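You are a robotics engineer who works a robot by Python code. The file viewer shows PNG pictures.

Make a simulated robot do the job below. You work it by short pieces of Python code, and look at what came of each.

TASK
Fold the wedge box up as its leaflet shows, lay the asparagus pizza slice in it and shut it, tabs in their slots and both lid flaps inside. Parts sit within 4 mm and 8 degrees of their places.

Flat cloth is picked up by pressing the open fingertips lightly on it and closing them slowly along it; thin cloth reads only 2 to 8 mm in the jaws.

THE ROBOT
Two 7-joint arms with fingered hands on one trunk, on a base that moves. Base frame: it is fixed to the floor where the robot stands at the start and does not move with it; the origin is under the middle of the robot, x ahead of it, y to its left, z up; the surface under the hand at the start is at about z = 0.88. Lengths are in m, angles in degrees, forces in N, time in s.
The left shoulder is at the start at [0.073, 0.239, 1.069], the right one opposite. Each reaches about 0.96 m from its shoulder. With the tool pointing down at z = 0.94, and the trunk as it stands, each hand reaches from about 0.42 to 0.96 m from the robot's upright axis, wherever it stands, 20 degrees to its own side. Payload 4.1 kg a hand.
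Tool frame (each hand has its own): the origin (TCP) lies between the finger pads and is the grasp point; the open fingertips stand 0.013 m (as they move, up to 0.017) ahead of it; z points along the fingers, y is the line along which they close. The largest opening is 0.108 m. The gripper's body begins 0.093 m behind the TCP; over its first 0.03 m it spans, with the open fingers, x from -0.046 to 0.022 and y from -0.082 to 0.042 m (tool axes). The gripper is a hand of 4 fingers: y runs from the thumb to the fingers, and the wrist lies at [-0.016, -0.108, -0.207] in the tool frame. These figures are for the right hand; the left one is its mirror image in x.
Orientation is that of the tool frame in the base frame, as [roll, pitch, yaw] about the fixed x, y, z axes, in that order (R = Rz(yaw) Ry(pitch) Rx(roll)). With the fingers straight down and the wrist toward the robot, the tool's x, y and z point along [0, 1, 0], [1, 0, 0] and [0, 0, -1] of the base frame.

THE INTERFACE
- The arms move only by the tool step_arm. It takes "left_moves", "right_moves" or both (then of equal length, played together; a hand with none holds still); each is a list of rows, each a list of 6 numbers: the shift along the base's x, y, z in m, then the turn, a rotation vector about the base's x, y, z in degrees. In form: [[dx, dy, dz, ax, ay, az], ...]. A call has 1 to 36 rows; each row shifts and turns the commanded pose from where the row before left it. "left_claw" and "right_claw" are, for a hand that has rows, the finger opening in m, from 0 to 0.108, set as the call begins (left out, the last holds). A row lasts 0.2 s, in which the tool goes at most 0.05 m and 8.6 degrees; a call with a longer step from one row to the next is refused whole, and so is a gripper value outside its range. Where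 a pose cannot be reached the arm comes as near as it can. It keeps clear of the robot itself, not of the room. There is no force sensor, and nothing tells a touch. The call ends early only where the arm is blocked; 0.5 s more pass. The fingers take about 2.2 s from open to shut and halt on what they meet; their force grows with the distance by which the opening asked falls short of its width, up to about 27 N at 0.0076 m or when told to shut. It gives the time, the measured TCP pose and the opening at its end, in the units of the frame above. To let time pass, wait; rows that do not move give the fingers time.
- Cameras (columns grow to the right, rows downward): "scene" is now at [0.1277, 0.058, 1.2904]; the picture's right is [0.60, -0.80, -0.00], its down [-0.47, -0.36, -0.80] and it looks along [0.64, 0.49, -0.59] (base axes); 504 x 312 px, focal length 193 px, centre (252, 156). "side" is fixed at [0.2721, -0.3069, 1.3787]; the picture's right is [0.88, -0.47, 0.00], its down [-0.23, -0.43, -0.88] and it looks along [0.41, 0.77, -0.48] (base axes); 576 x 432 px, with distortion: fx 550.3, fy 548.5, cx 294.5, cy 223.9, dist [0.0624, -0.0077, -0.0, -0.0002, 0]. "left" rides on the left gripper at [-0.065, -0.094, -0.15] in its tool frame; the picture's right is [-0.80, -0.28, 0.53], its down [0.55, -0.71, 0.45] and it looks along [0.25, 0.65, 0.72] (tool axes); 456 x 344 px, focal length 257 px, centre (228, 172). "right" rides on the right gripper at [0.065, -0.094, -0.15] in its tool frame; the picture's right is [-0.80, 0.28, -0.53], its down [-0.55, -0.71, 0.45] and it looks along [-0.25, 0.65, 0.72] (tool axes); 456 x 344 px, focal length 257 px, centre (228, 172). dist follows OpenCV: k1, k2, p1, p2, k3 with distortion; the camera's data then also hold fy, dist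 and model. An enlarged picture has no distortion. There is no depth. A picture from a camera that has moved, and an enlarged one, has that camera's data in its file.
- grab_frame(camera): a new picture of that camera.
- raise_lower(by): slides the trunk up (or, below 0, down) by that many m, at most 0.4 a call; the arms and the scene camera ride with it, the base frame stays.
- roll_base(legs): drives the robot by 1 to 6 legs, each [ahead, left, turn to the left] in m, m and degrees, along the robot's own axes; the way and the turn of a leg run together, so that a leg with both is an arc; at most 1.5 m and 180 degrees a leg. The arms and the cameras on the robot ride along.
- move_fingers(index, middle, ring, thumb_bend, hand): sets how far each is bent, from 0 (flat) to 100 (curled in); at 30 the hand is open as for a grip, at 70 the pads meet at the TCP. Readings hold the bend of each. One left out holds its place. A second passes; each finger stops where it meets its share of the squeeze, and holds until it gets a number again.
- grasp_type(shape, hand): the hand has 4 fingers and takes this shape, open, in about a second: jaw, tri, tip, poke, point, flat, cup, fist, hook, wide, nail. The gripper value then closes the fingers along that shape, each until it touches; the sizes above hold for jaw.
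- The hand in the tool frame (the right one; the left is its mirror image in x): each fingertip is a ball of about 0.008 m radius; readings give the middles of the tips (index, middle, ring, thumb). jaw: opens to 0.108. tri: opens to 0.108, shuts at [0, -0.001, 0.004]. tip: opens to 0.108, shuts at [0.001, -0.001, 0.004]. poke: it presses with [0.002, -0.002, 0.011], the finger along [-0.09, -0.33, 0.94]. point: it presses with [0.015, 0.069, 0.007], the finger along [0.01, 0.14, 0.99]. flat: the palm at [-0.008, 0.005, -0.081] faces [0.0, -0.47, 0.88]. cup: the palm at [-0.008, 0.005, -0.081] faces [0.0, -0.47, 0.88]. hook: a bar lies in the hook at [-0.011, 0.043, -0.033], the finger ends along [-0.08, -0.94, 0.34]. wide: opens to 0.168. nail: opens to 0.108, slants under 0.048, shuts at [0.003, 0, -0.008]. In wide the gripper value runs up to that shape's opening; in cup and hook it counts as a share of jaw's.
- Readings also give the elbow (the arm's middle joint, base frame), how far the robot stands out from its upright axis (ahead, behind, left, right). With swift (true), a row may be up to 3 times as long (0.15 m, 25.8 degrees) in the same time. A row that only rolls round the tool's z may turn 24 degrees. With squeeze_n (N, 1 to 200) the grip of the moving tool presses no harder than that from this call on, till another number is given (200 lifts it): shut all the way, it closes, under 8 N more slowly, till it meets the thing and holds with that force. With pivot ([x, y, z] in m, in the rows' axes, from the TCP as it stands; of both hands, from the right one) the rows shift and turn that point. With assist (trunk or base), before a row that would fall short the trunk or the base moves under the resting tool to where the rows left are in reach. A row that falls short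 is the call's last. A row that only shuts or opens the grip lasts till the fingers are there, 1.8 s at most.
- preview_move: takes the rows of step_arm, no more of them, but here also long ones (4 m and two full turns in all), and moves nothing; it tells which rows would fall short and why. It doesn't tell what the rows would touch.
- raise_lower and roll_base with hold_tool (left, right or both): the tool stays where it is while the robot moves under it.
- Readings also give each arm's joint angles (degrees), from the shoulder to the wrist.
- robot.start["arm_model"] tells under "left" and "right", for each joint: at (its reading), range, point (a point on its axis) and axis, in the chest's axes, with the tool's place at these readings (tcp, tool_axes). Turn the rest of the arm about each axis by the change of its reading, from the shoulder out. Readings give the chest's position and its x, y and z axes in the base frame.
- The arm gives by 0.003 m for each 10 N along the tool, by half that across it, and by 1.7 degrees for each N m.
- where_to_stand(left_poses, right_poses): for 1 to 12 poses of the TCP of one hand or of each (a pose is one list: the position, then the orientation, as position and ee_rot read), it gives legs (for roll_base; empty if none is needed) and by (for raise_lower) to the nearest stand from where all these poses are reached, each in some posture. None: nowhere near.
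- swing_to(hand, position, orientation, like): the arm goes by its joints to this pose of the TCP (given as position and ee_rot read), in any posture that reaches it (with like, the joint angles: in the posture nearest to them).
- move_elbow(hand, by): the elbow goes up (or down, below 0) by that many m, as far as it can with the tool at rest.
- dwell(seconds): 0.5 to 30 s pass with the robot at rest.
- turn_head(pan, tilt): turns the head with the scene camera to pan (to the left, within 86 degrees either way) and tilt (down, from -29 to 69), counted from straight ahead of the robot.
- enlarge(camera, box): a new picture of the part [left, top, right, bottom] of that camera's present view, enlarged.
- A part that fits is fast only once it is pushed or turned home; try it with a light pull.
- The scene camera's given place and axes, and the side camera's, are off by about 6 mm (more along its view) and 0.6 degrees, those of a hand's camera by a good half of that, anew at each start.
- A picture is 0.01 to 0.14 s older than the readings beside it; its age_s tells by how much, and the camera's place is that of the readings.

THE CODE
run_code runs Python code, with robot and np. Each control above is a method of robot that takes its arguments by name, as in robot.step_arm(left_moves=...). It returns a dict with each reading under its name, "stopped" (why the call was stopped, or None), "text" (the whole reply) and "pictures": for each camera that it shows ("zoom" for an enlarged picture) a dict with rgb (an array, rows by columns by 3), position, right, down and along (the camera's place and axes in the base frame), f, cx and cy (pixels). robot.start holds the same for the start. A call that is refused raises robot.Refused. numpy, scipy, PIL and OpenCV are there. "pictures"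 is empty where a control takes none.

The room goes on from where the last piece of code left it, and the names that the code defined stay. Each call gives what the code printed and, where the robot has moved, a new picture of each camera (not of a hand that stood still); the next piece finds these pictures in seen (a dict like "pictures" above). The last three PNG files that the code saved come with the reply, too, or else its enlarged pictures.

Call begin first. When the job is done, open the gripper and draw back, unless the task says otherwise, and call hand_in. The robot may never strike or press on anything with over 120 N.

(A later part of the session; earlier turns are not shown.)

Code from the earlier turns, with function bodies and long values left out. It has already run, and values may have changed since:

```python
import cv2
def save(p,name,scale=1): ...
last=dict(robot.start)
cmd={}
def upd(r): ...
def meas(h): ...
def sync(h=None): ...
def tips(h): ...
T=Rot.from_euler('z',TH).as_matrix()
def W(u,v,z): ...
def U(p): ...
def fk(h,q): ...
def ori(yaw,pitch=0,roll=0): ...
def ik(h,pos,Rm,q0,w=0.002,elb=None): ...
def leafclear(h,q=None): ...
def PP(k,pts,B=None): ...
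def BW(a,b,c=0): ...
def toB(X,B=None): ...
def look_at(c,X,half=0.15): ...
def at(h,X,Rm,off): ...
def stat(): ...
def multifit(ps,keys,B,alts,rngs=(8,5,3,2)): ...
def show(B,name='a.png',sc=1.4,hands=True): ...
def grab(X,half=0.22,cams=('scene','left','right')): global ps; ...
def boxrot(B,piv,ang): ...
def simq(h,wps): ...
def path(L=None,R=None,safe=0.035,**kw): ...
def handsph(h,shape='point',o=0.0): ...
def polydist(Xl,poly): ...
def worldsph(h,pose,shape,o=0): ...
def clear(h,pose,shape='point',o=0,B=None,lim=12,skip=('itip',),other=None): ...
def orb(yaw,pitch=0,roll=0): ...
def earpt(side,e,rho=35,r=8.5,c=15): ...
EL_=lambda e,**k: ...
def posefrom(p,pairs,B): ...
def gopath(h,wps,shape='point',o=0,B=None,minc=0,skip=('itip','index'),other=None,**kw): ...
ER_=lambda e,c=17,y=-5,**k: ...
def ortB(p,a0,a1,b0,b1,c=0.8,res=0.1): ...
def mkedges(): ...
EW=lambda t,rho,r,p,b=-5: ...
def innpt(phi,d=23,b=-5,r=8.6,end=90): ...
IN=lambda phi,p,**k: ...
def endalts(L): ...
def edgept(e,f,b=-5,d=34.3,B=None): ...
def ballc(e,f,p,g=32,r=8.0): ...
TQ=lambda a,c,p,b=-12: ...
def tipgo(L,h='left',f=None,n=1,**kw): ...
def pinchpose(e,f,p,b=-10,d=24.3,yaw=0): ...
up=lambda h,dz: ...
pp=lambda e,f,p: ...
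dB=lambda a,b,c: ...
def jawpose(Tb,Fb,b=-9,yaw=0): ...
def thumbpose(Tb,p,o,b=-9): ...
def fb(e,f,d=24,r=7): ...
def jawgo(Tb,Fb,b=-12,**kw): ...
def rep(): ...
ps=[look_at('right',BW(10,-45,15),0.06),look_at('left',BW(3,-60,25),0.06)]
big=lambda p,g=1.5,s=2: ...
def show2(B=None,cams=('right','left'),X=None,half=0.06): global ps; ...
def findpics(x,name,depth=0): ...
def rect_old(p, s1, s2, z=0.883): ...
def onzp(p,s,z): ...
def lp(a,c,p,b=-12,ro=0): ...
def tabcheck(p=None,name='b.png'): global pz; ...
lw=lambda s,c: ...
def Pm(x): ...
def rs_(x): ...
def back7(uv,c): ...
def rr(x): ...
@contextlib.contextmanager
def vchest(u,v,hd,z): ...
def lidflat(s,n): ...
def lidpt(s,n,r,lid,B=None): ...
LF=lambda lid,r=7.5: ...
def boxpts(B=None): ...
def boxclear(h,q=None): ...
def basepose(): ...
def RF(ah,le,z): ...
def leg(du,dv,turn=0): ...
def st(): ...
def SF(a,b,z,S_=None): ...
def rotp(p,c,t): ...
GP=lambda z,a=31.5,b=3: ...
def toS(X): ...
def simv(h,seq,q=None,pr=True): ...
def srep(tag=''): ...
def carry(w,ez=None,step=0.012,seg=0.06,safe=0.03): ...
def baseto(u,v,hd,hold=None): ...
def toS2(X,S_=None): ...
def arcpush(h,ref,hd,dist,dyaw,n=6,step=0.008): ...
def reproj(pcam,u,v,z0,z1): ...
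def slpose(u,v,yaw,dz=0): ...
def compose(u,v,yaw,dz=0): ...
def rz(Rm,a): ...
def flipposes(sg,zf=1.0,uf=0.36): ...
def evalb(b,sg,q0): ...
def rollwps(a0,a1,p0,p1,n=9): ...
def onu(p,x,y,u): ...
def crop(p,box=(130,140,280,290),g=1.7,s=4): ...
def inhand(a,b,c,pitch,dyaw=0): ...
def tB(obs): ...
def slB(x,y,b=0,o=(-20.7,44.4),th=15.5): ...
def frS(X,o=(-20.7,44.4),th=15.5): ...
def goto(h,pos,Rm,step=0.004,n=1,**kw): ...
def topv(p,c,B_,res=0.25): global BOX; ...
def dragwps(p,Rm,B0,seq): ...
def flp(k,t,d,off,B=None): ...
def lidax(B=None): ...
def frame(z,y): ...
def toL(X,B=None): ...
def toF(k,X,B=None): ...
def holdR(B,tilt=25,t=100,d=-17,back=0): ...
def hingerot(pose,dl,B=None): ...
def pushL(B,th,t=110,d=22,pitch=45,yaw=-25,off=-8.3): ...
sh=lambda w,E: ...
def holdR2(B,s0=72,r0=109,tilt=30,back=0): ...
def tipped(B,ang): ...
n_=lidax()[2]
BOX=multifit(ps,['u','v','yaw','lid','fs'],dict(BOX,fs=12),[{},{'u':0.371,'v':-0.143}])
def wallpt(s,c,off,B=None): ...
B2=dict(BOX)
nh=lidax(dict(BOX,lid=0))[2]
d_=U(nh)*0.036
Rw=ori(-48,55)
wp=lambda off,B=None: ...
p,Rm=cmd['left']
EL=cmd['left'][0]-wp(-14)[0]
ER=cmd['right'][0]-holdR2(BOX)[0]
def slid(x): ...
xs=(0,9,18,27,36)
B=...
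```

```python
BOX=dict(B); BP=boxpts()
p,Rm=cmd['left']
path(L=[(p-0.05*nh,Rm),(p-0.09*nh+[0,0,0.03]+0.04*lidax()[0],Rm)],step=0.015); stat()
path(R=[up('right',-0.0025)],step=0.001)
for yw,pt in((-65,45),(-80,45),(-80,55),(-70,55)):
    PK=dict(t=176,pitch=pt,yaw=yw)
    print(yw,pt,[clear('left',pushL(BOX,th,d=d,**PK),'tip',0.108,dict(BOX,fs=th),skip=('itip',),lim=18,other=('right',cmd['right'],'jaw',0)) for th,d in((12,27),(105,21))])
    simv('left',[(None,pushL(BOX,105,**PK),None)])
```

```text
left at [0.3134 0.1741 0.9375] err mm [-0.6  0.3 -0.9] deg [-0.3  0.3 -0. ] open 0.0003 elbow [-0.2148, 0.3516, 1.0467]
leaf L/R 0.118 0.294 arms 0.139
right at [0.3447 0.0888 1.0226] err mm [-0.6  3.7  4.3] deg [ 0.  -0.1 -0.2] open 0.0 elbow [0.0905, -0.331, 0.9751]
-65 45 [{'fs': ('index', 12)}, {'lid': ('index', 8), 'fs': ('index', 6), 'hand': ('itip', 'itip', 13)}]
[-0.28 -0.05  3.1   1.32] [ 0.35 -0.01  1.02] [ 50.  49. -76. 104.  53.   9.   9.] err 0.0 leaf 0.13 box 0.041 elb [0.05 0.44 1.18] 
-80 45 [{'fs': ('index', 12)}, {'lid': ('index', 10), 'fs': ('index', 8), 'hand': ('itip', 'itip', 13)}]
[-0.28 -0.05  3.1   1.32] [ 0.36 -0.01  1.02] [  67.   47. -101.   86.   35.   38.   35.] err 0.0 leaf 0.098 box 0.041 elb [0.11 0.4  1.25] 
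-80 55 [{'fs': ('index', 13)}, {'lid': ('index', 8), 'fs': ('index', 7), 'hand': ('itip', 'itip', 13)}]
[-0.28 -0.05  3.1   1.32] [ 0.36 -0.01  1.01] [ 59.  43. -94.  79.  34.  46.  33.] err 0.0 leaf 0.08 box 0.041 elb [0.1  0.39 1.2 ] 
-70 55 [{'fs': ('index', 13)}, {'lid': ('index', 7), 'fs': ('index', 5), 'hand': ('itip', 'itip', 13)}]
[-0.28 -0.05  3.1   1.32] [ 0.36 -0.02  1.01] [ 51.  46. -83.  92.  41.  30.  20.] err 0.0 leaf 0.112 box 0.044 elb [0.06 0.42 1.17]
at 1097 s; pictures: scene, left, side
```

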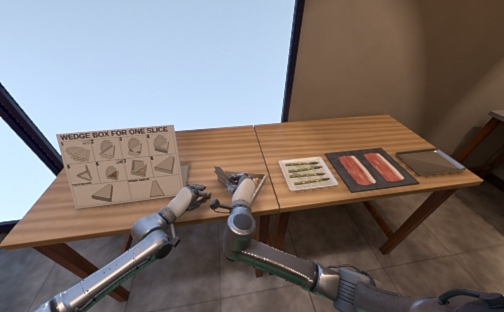

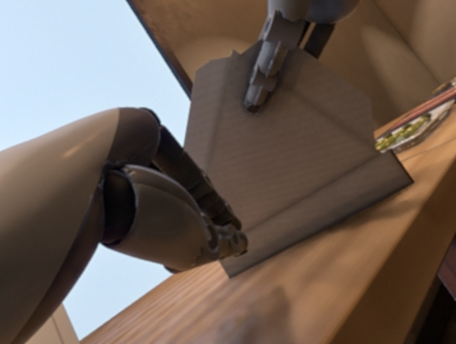

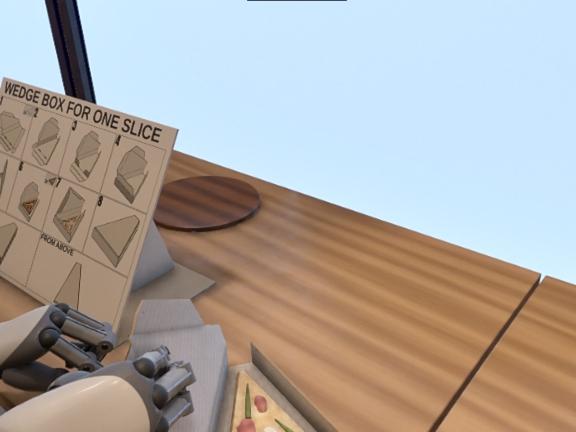

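```python
PK=dict(t=176,pitch=45,yaw=-65)
w=pushL(BOX,12,d=27,off=-60,**PK)
gopath('left',[(cmd['left'][0]+T@[-0.03,0.02,0.06],w[1]),w],shape='tip',o=0.108,other=('right',cmd['right'],'jaw',0),step=0.02,astep=6,lclaw=0.108); stat()
upd(robot.dwell(seconds=1.0))
grab(BW(60,60,100),0.19,cams=('scene','left','right','side'))
BOX=multifit(ps,['u','v','yaw','lid','fs'],BOX,[{}]); BP=boxpts()
goto('left',*pushL(BOX,13,d=27,off=-14,**PK),step=0.01)
EL=cmd['left'][0]-pushL(BOX,13,d=27,off=-14,**PK)[0]
print(toF('fs',tips('left')[0]).round(1)); stat()
path(L=[sh(pushL(BOX,th,d=d,**PK),EL) for th,d in((13,27),(25,25),(40,23),(55,22),(65,22))],step=0.003)
grab(BW(60,60,100),0.19,cams=('scene','left','right','side'))
B=multifit(ps,['u','v','yaw','lid','fs'],dict(BOX,fs=45),[{},{'fs':30,'lid':-14},{'fs':55}]); show(B,sc=1.2,hands=True)
print(toF('fs',tips('left')[0],B).round(1),[toL(t,B).round(1) for t in tips('right')])
```

```text
closest {'table': ('ttip', 6)}
left at [0.2674 0.1901 1.0178] err mm [-0.5  2.2 -0.6] deg [-0.1  0.2  0.1] open 0.1034 elbow [-0.1829, 0.4567, 1.2241]
leaf L/R 0.167 0.293 arms 0.118
{'u': 0.3849, 'v': -0.17, 'yaw': 55.8, 'lid': -19.6, 'fs': 14.5} score 230.78
left at [0.2995 0.1624 1.0241] err mm [-2.1  1.5 -0. ] deg [-0.3  0.1  0.1] open 0.1037 elbow [-0.1544, 0.4436, 1.2057]
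left over [ 0.6 -1.1 -1.1]
[173.5  21.  -16.2]
leaf L/R 0.16 0.294 arms 0.106
left at [0.3207 0.1423 1.0245] err mm [-1.4  2.9  1.5] deg [-0.5 -0.1  0.3] open 0.1057 elbow [-0.1389, 0.4323, 1.1877]
{'u': 0.3854, 'v': -0.1702, 'yaw': 56.0, 'lid': -17.9, 'fs': 53.9} score 258.12
[176.9  23.3  -7.8] [array([ 77.3, 112.3,   7.1]), array([69.1, 96.3,  9. ]), array([56.6, 83.8,  7.5]), array([ 72.1, 107.4,  -5.2])]
at 1108 s; pictures: scene, left, side, a.png
```

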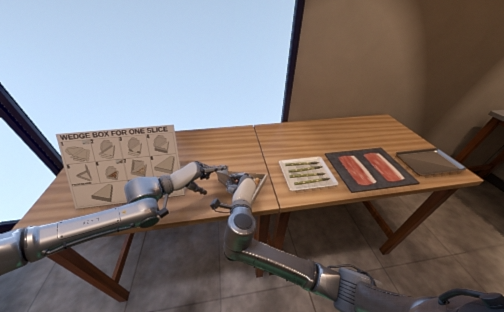

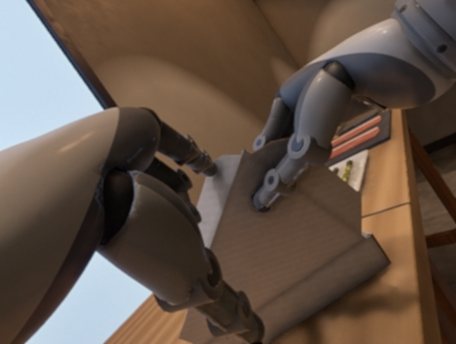

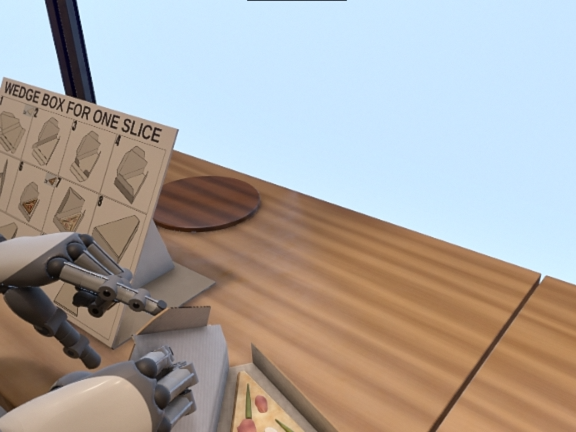

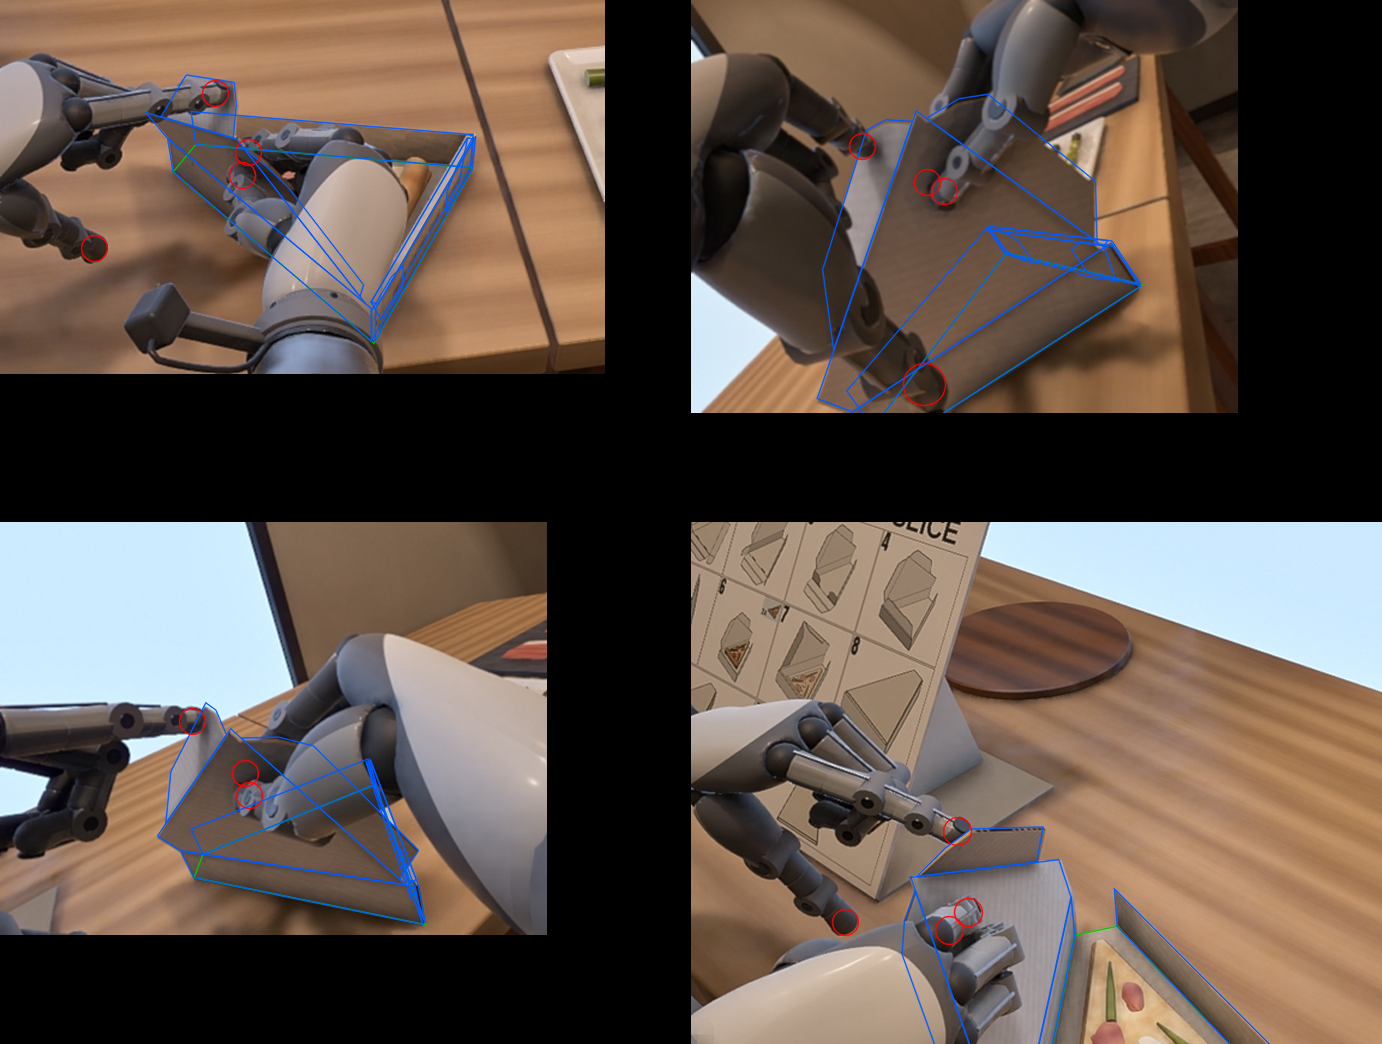

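```python
path(L=[sh(pushL(BOX,th,d=d,**PK),EL) for th,d in((78,22),(90,22),(102,22))],step=0.003)
grab(BW(60,60,100),0.19,cams=('scene','left','right','side'))
B=multifit(ps,['u','v','yaw','lid','fs'],dict(B,fs=88),[{},{'fs':78},{'fs':98}]); show(B,sc=1.2,hands=True)
print(toF('fs',tips('left')[0],B).round(1),[toL(t,B).round(1) for t in tips('right')])
```

```text
left at [0.3255 0.1314 1.0167] err mm [-1.   4.1  1.2] deg [-0.7 -0.3  0.3] open 0.1003 elbow [-0.1342, 0.4247, 1.1751]
{'u': 0.385, 'v': -0.1724, 'yaw': 56.3, 'lid': -18.7, 'fs': 98.4} score 235.96
[169.7  12.5  -5.8] [array([ 79.6, 114.4,   5.7]), array([69.1, 97.9,  7.8]), array([57.7, 84. ,  6.1]), array([ 72.7, 108.4,  -7. ])]
at 1113 s; pictures: scene, left, side, a.png
```

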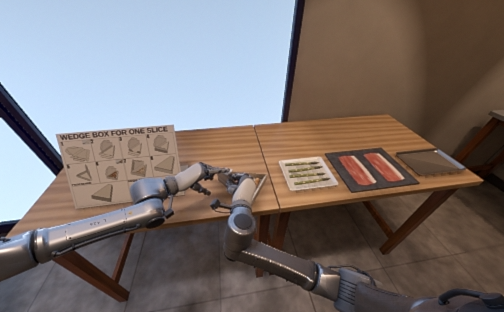

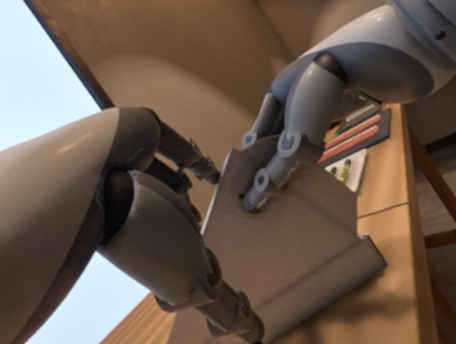

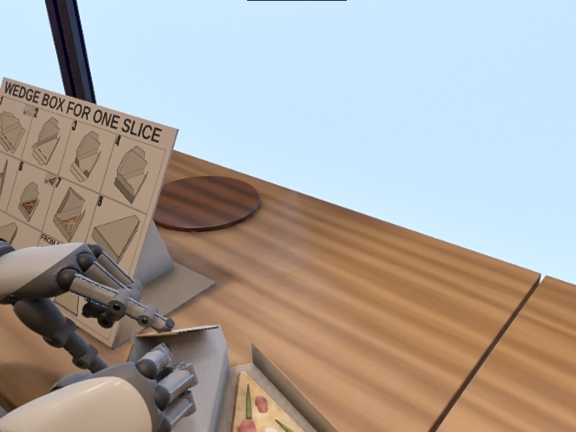

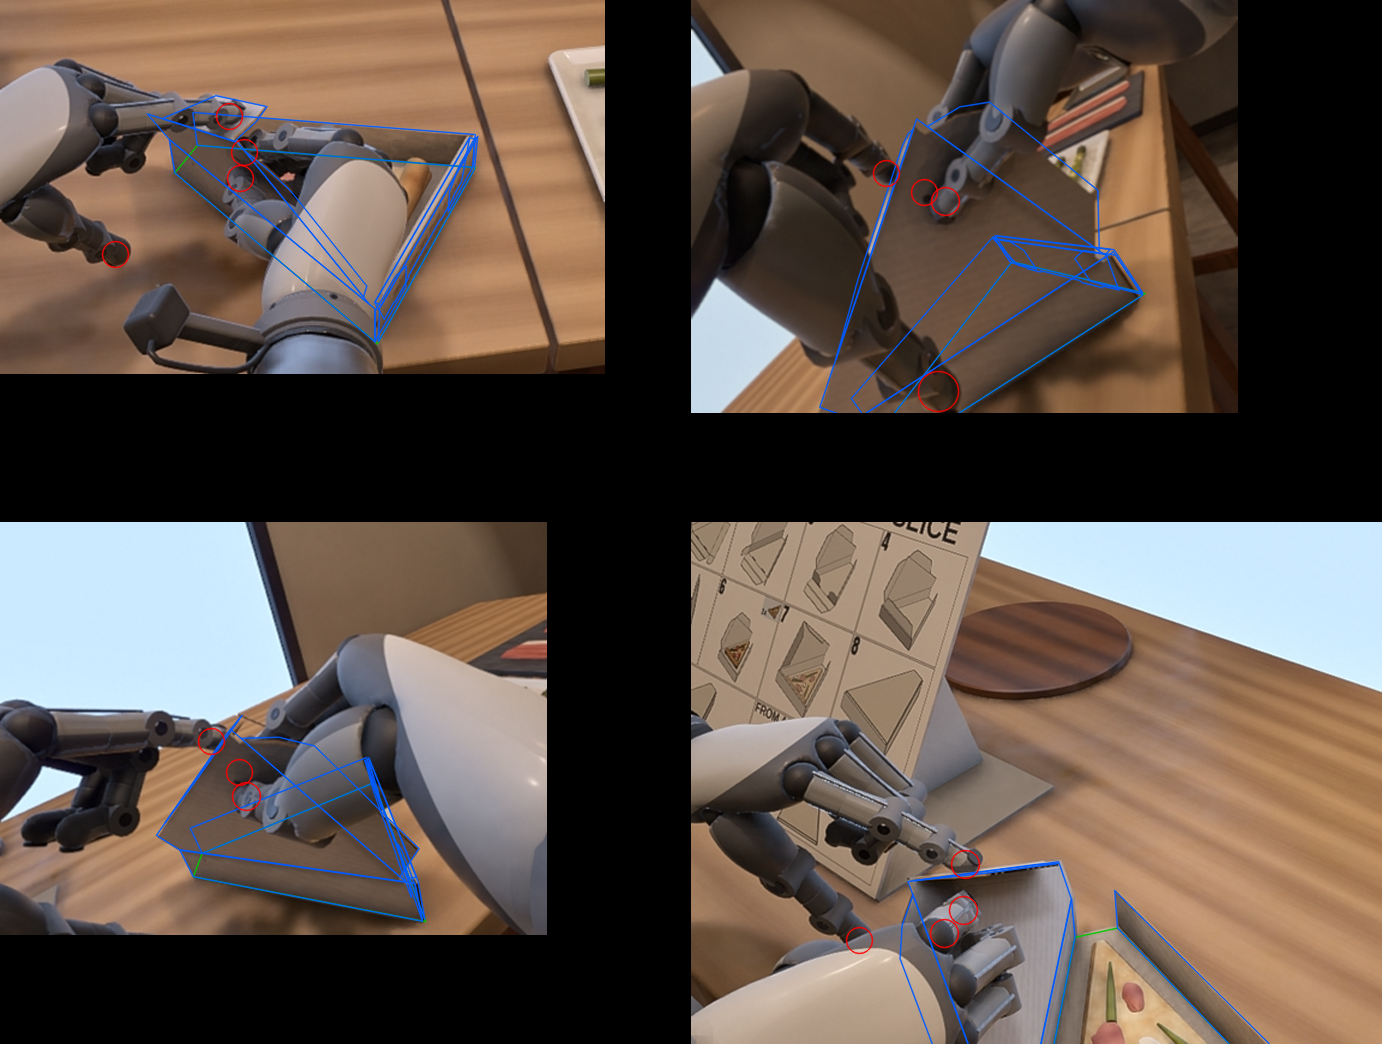

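```python
path(L=[sh(pushL(BOX,th,d=d,off=o,**PK),EL) for th,d,o in((80,22,-9),(55,23,-12),(45,28,-30))],step=0.006)
p,Rm=cmd['left']; path(L=[(p-0.04*nh+[0,0,0.03],Rm)],step=0.02,quiet=True)
grab(BW(60,60,100),0.19,cams=('scene','left','right','side'))
BOX=multifit(ps,['u','v','yaw','lid','fs'],dict(B,fs=58),[{},{'fs':48},{'fs':68}]); BP=boxpts(); show(BOX,sc=1.2,hands=False)
```

```text
left at [0.3085 0.1645 1.0347] err mm [-1.1  0.4 -0.1] deg [-0.2  0.2  0. ] open 0.1035 elbow [-0.1491, 0.4495, 1.2196]
{'u': 0.3857, 'v': -0.1721, 'yaw': 56.2, 'lid': -20.0, 'fs': 73.4} score 276.61
at 1119 s; pictures: scene, left, side, a.png
```

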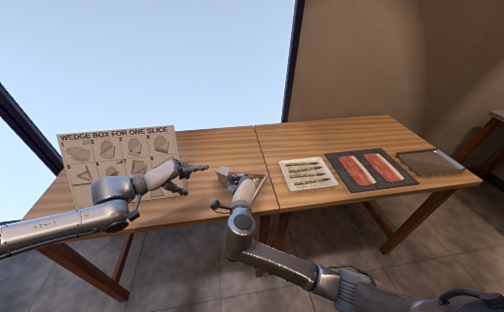

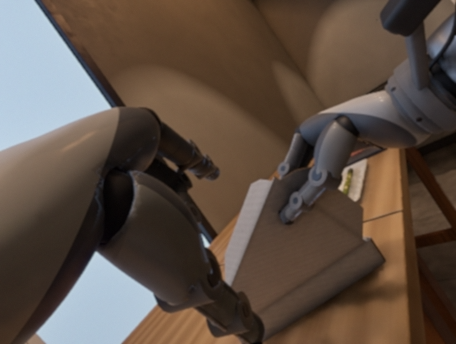

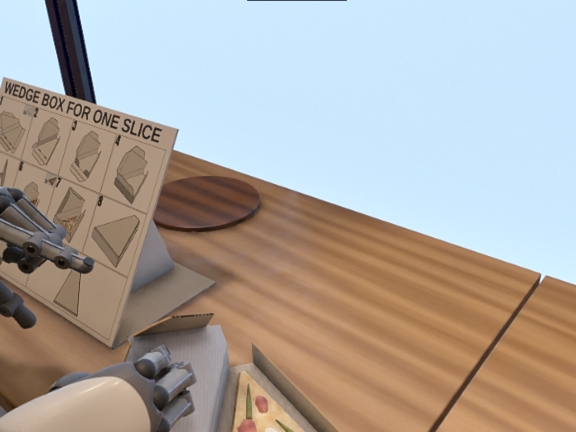

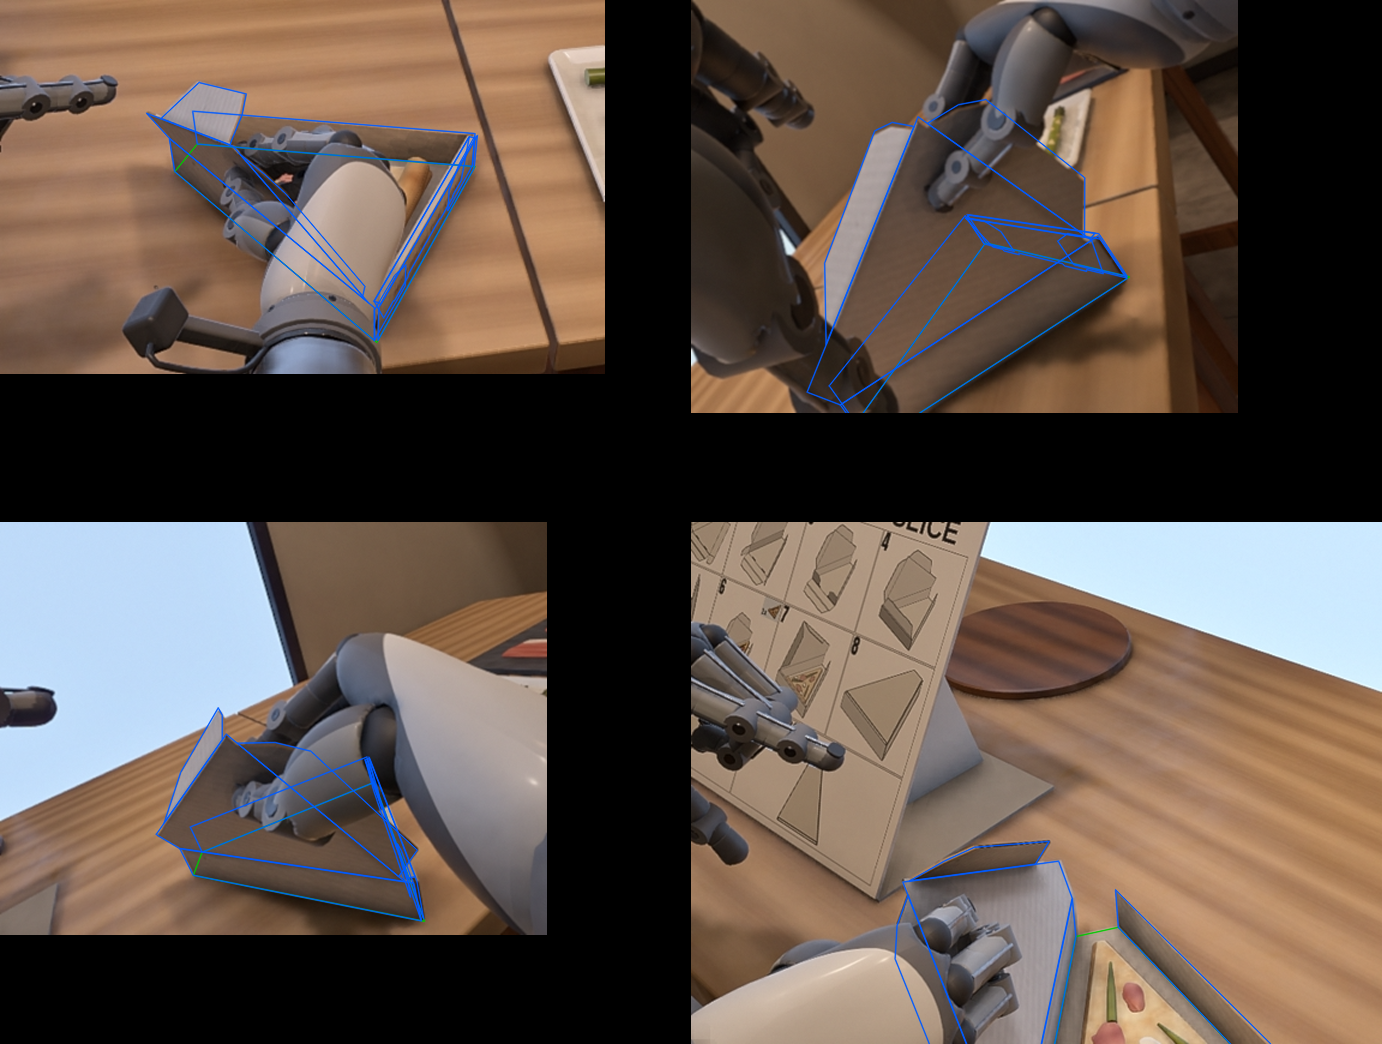

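```python
def holdL(B,s0=80,r0=108,tilt=30,rel=-25,back=0):
    s,r,n=lidax(B); a=np.radians(tilt); z=-r*np.cos(a)-s*np.sin(a); b=np.radians(rel)
    Rm=frame(z*np.cos(b)+n*np.sin(b),n); return (lidpt(s0,36.4+r0,0,B['lid'],B)-Rm@[0,0,0.003+back],Rm)
def pushR(B,th,t=132,d=22,pitch=45,yaw=10,roll=0,off=-8.3): return at('right',flp('fe',t,d,off,dict(B,fe=th)),ori(yaw,pitch,roll),[0.0,0.061,0.003])
for r0,rel in((108,-20),(108,-30),(116,-25),(116,-35)):
    print(r0,rel,[clear('left',holdL(BOX,r0=r0,rel=rel),'tri',o,dict(BOX,fe=fe),skip=('itip','mtip','ttip'),lim=20) for o,fe in((0,98),(0.04,0))])
    simv('left',[(None,holdL(BOX,r0=r0,rel=rel),None)])
print(lidax()[0]@T,lidax()[2]@T)
for yw,pt in((0,45),(-10,55),(10,60),(0,70)):
    print(yw,pt,[clear('right',pushR(BOX,th,yaw=yw,pitch=pt),'tip',0.108,dict(BOX,fe=th),skip=('itip',),lim=18,other=('left',holdL(BOX),'tri',0)) for th in(0,50,103)])
```

```text
108 -20 [{'lid': ('thumb', 4), 'fs': ('ring', -8)}, {'lid': ('ring', 12), 'fs': ('ring', -8)}]
[-0.28 -0.05  3.1   1.33] [ 0.36 -0.04  1.02] [ 102.   26. -145.   78.   45.   42.   86.] err 0.0 leaf 0.108 box 0.021 elb [0.18 0.23 1.42] 
108 -30 [{'lid': ('thumb', 0), 'fs': ('ring', -9)}, {'lid': ('thumb', 13), 'fs': ('ring', -9)}]
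[-0.28 -0.05  3.1   1.33] [ 0.36 -0.04  1.02] [ 102.   22. -145.   67.   29.   49.  103.] err 0.0 leaf 0.107 box 0.019 elb [0.18 0.21 1.41] 
116 -25 [{'lid': ('thumb', 5), 'fs': ('ring', -5), 'fe': ('index', 20)}, {'lid': ('ring', 17), 'fs': ('ring', -5)}]
[-0.28 -0.05  3.1   1.33] [ 0.36 -0.04  1.03] [ 103.   25. -145.   74.   36.   45.   95.] err 0.0 leaf 0.112 box 0.025 elb [0.18 0.22 1.42] 
116 -35 [{'lid': ('thumb', 3), 'fs': ('ring', -7), 'fe': ('index', 18)}, {'lid': ('thumb', 16), 'fs': ('ring', -7)}]
[-0.28 -0.05  3.1   1.33] [ 0.36 -0.04  1.03] [ 102.   20. -145.   62.   22.   54.  110.] err 0.0 leaf 0.112 box 0.023 elb [0.18 0.2  1.41] 
[0.7999 0.6002 0.    ] [ 0.5625 -0.7497  0.3487]
0 45 [{'fe': ('index', 6)}, {'fe': ('index', 13)}, {'lid': ('index', 15), 'fe': ('index', 11), 'hand': ('itip', 'index', 21)}]
-10 55 [{'fe': ('index', 9)}, {'fe': ('index', 14)}, {'lid': ('index', 12), 'fe': ('index', 9), 'hand': ('itip', 'index', 21)}]
10 60 [{'fe': ('index', 7)}, {'fe': ('index', 15)}, {'lid': ('index', 16), 'fe': ('index', 13), 'hand': ('itip', 'index', 21)}]
0 70 [{'fe': ('index', 9)}, {'fe': ('index', 15)}, {'lid': ('index', 12), 'fe': ('index', 10), 'hand': ('itip', 'index', 21)}]
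at 1119 s; pictures: none, as the robot has not moved
```

```python
for r0,rel,tilt in((112,-20,38),(112,-28,38),(116,-25,30),(118,-22,25)):
    print(r0,rel,tilt,[clear('left',holdL(BOX,r0=r0,rel=rel,tilt=tilt),'jaw',o,dict(BOX,fe=fe),skip=('itip','mtip','ttip','rtip'),lim=20) for o,fe in((0,98),(0.05,0))],toF('fs',holdL(BOX,r0=r0)[0],dict(BOX,fs=0)).round(0))
    w=holdL(BOX,r0=r0,rel=rel,tilt=tilt)
    for ez in(1.1,1.2):
        q,e=ik('left',*w,np.array([50,40,-40,100,70,-60,0.]),elb=ez); print('   ',q.round(0),round(e,2),round(leafclear('left',q),3),U(fk('left',q)[2][3]).round(2))
print(last['left_joint angles'])
```

```text
112 -20 38 [{'lid': ('thumb', 5), 'fs': ('index', -2), 'fe': ('index', 15)}, {'fs': ('index', 8)}] [166. -19.   1.]
    [ 51.  13. -20.  73.  81. -91. -14.] 0.0 0.08 [0.11 0.23 1.11]
    [ 61.  28. -50.  73. 108. -69. -15.] 0.0 0.08 [0.14 0.31 1.19]
112 -28 38 [{'lid': ('thumb', 2), 'fs': ('thumb', 2), 'fe': ('index', 14)}, {'lid': ('thumb', 19), 'fs': ('index', 14)}] [166. -19.   1.]
    [  54.    7.  -15.   66.   73. -100.  -16.] 0.01 0.077 [0.12 0.19 1.13]
    [ 63.  23. -46.  67. 103. -79. -15.] 0.0 0.077 [0.15 0.27 1.2 ]
116 -25 30 [{'lid': ('thumb', 5), 'fs': ('index', 0), 'fe': ('index', 12)}, {'fs': ('index', 11)}] [168. -16.   1.]
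    [ 51.  12. -22.  79.  73. -93.  -9.] 0.0 0.112 [0.11 0.23 1.11]
    [ 62.  28. -50.  80.  97. -71.  -7.] 0.0 0.112 [0.14 0.31 1.2 ]
118 -22 25 [{'lid': ('thumb', 6), 'fs': ('ring', -6), 'fe': ('index', 11)}, {'fs': ('index', 9)}] [169. -14.   1.]
    [ 49.  16. -27.  86.  72. -87.  -5.] 0.0 0.13 [0.1  0.26 1.11]
    [ 60.  31. -52.  87.  92. -64.  -2.] 0.0 0.13 [0.13 0.33 1.2 ]
[51.9, 63.5, -78.3, 113.6, 51.2, 13.0, 15.2]
at 1119 s; pictures: none, as the robot has not moved
```

```python
path(R=[up('right',0.003)],step=0.001,quiet=True)
upd(robot.step_arm(right_moves=[[0,0,0,0,0,0]],right_claw=0.034)); upd(robot.dwell(seconds=0.5))
p,Rm=cmd['right']
path(R=[(p-0.085*Rm[:,2],Rm)],step=0.008)
path(R=[(W(0.30,-0.24,1.06),ori(-10,50))],step=0.025,astep=7); st()
upd(robot.grasp_type(shape='tip',hand='right')); sync('right')
upd(robot.grasp_type(shape='jaw',hand='left')); sync('left')
grab(BW(60,60,90),0.2,cams=('scene','left','right','side'))
BOX=multifit(ps,['u','v','yaw','lid','fs'],BOX,[{},{'lid':-12}]); BP=boxpts(); show(BOX,sc=1.2,hands=False)
HK=dict(s0=80,r0=110,tilt=36,rel=-27)
w=holdL(BOX,back=0.09,**HK)
simv('left',[(None,(w[0]+[0,0,0.02],w[1]),1.15),(None,holdL(BOX,**HK),None)])
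```

```text
right at [0.2966 0.0288 1.0625] err mm [-0.4  1.2  1.2] deg [-0.1  0.  -0.2] open 0.0345 elbow [0.0675, -0.3746, 0.9678]
right at [ 0.3689 -0.1045  1.0586] err mm [-0.7  0.5 -1.4] deg [ 0.  -0.1  0.1] open 0.0345 elbow [0.1528, -0.5006, 1.0606]
q [ 18.  45. -58. 125. -49. -82.  88.] elbow [-0.053 -0.521  1.061] leaf 0.425 box 0.162
{'u': 0.384, 'v': -0.1688, 'yaw': 55.8, 'lid': -4.4, 'fs': 71.7} score 255.69
[-0.28 -0.05  3.1   1.32] [ 0.43 -0.06  1.12] [  92.    9. -145.   14.   18.   87.  134.] err 2.56 leaf 0.108 box 0.11 elb [0.18 0.15 1.31] -> [  92.    9. -145.   13.   18.   87.  134.] box 0.116
[-0.28 -0.05  3.1   1.32] [ 0.37 -0.06  1.03] [  90.   11. -141.   29.   13.   78.  129.] err 1.45 leaf 0.092 box 0.02 elb [0.18 0.16 1.3 ]
at 1130 s; pictures: scene, right, side, a.png
```

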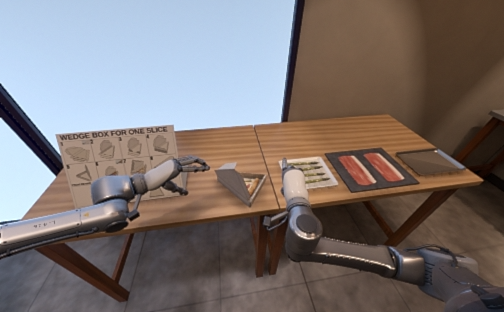

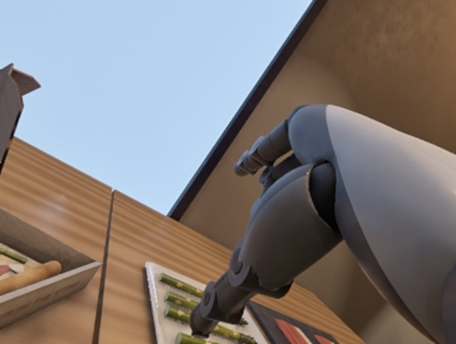

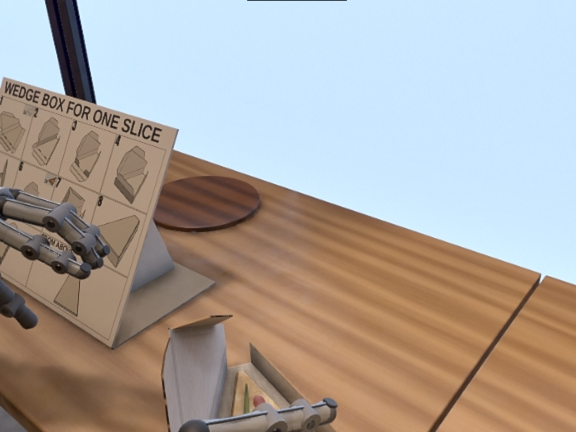

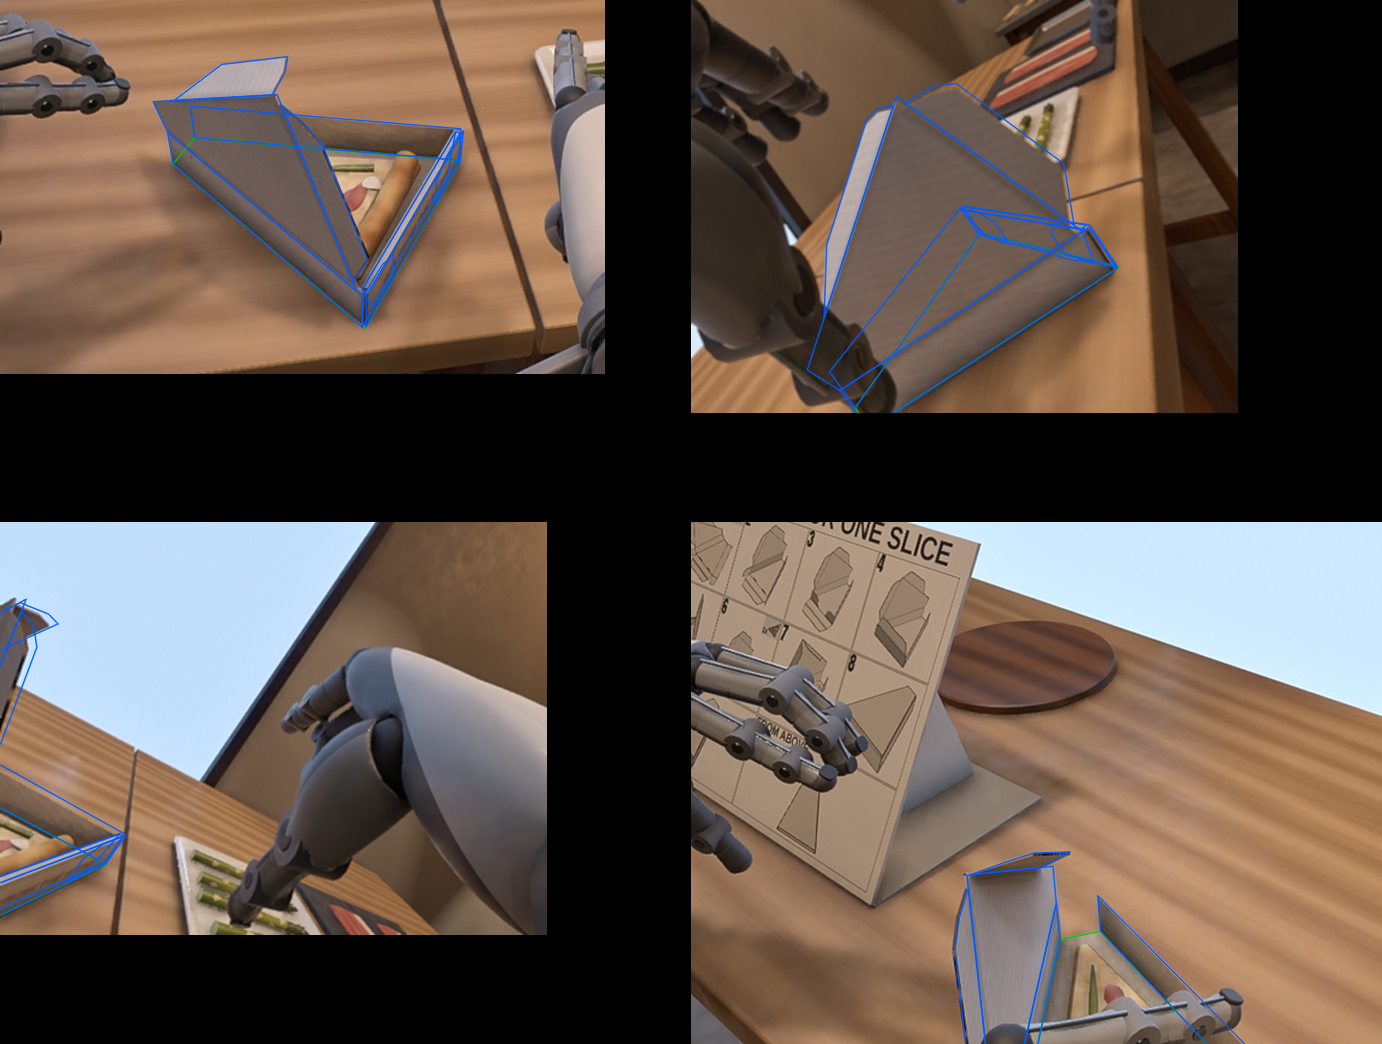

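```python
p,Rm=cmd['left']; path(L=[(p+T@[-0.07,0.0,0.04],Rm)],step=0.025)
baseto(-0.22,-0.048,3.1); stat()
path(R=[(BW(20,-70,170),orb(-10,10)),(BW(75,-75,140),orb(0,-8))],step=0.03,astep=7); st()
grab(BW(80,10,40),0.21,cams=('scene','left','right','side'))
BOX=multifit(ps,['u','v','yaw','lid','fs'],BOX,[{}]); BP=boxpts()
Bq=multifit([ps[2]],['u','v','yaw'],BOX,[{}])
save(topv(ps[2],5,Bq),'a.png')
```

```text
left at [0.2099 0.1554 1.1047] err mm [ 0.3 -0.1  0.2] deg [ 0.1 -0.1  0.1] open 0.1054 elbow [-0.2512, 0.469, 1.2178]
None [-0.216 -0.049  2.9  ] tool moved [56. 24.  0.] 0.1038 left leaf 0.215 arms 0.23
q [ 18.  45. -58. 126. -49. -82.  88.] elbow [ 0.008 -0.521  1.057] leaf 0.385 box 0.114
leaf L/R 0.215 0.385 arms 0.23
right at [0.5075 0.0527 1.0241] err mm [-0.2  0.8  1.9] deg [ 0.   0.1 -0.1] open 0.1038 elbow [0.3837, -0.3342, 1.3583]
q [ 83.  52. -93.  96.  86. -40.  11.] elbow [ 0.224 -0.457  1.358] leaf 0.245 box 0.099
{'u': 0.3832, 'v': -0.168, 'yaw': 55.5, 'lid': -4.6, 'fs': 71.4} score 238.62
{'u': 0.3828, 'v': -0.1678, 'yaw': 55.3} score 101.73
at 1137 s; pictures: scene, right, left, side, a.png
```

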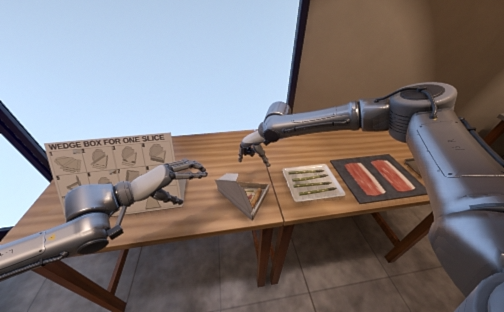

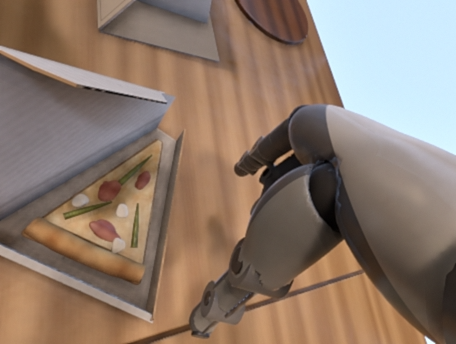

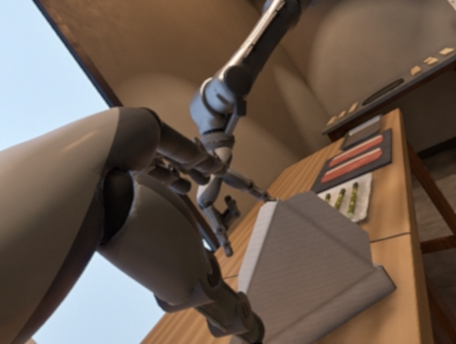

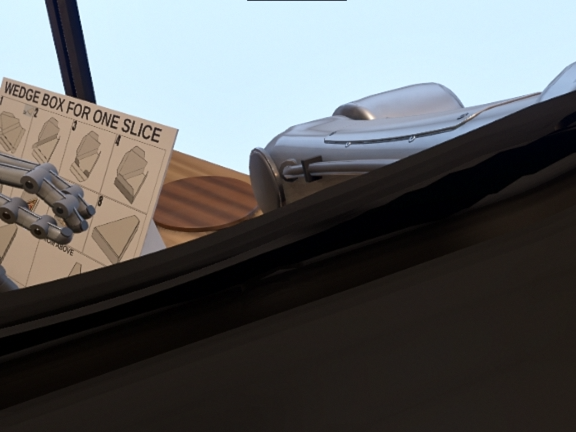

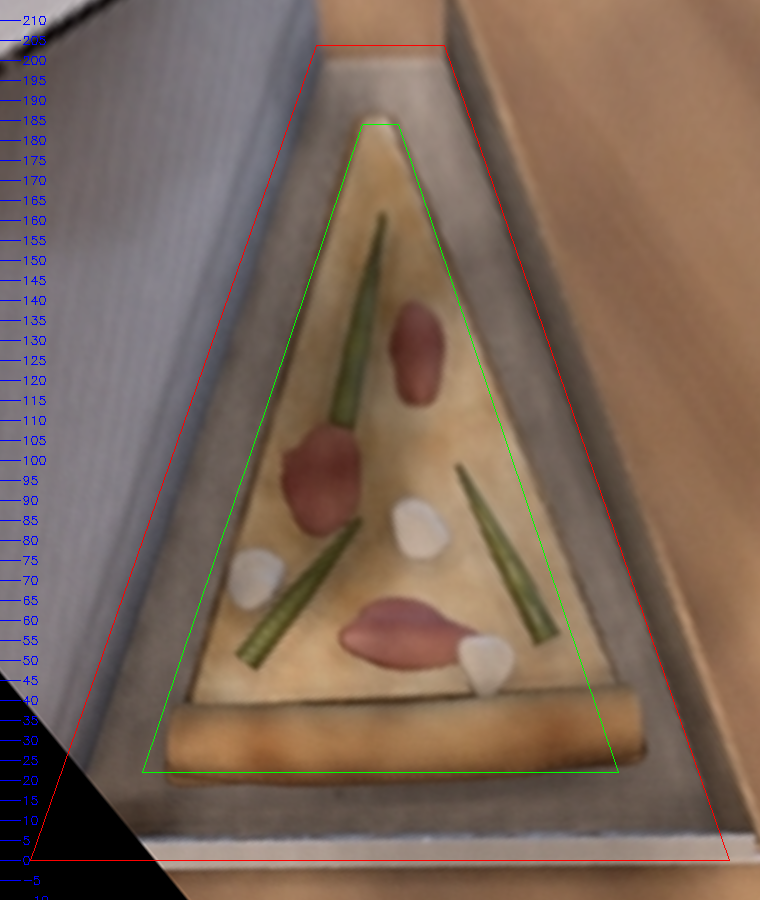

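```python
pz=look_at('right',BW(70,0,5),0.11); print('cam',toB(np.array(pz['position'])).round(0))
def ortG(p,c,a0=5,a1=130,res=0.11,g=1.6):
    im=np.clip(ortB(p,a0,a1,-92,92,c,res)*g,0,255).astype('uint8')
    for b in range(-90,91,10):
        x=int((92-b)/res); cv2.putText(im,str(b),(x-10,14),0,0.45,(0,0,255),1)
        for a in range(10,a1,10): cv2.circle(im,(x,int((a1-a)/res)),1,(0,0,255),-1)
    return im
save(ortG(pz,1.5),'a.png')
```

```text
cam [  3.  -7. 308.]
at 1137 s; pictures: a.png
```

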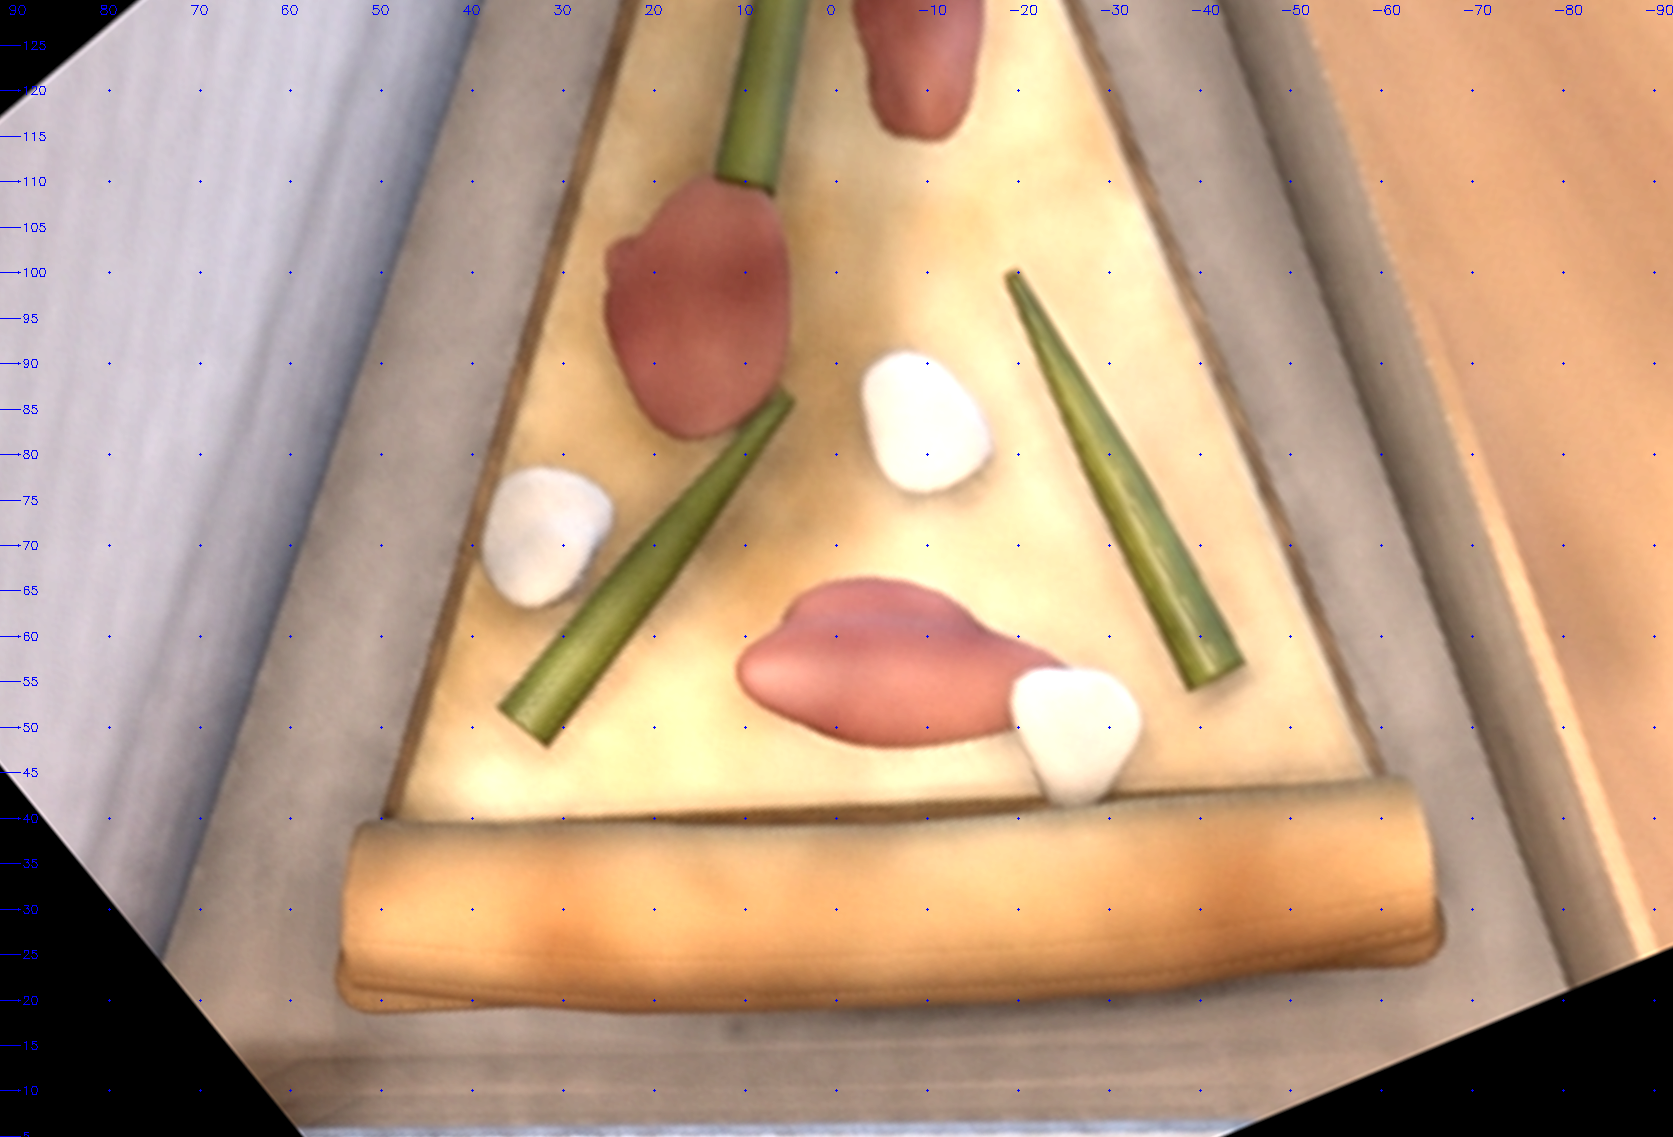

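```python
upd(robot.move_elbow(hand='right',by=-0.15)); sync('right'); st()
p,Rm=meas('right'); TR=((np.array(tips('right'))-p)@Rm); print(TR.round(4))
ROFF=np.array([-0.001,0.061,0.003]); Rk=orb(0,-6,-12)
nud=lambda a,b,c: at('right',BW(a,b,c),Rk,ROFF)
for c in(60,15): print(clear('right',nud(52,-59.5,c),'tip',0.108,BOX,skip=(),lim=20))
goto('right',*nud(52,-59.5,60),step=0.02)
print(toB(tips('right')[0]).round(1))
pz=look_at('right',BW(50,-50,20),0.08); save(big(pz,1.3,2),'a.png')
```

```text
q [ 56.  43. -51.  95.  69. -69.   3.] elbow [ 0.2   -0.452  1.204] leaf 0.247 box 0.1
[[-0.      0.0598  0.0048]
 [-0.0097 -0.0051 -0.0513]
 [-0.0273 -0.008  -0.0588]
 [-0.0073 -0.0613  0.0023]]
{'wr': ('itip', 16)}
{'floor': ('itip', 5), 'wr': ('itip', 2), 'er': ('mid', 18), 'end': ('mid', 15), 'sp': ('mid', 15), 'inn': ('mid', 15), 'table': ('itip', 7)}
right at [ 0.4723 -0.0275  0.9502] err mm [-1.1 -1.2 -1.1] deg [-0.2 -0.2  0.3] open 0.1038 elbow [0.3152, -0.4305, 1.1615]
left over [1.1 0.4 1.5]
[ 51.2 -59.6  59.5]
at 1140 s; pictures: scene, right, side, a.png
```

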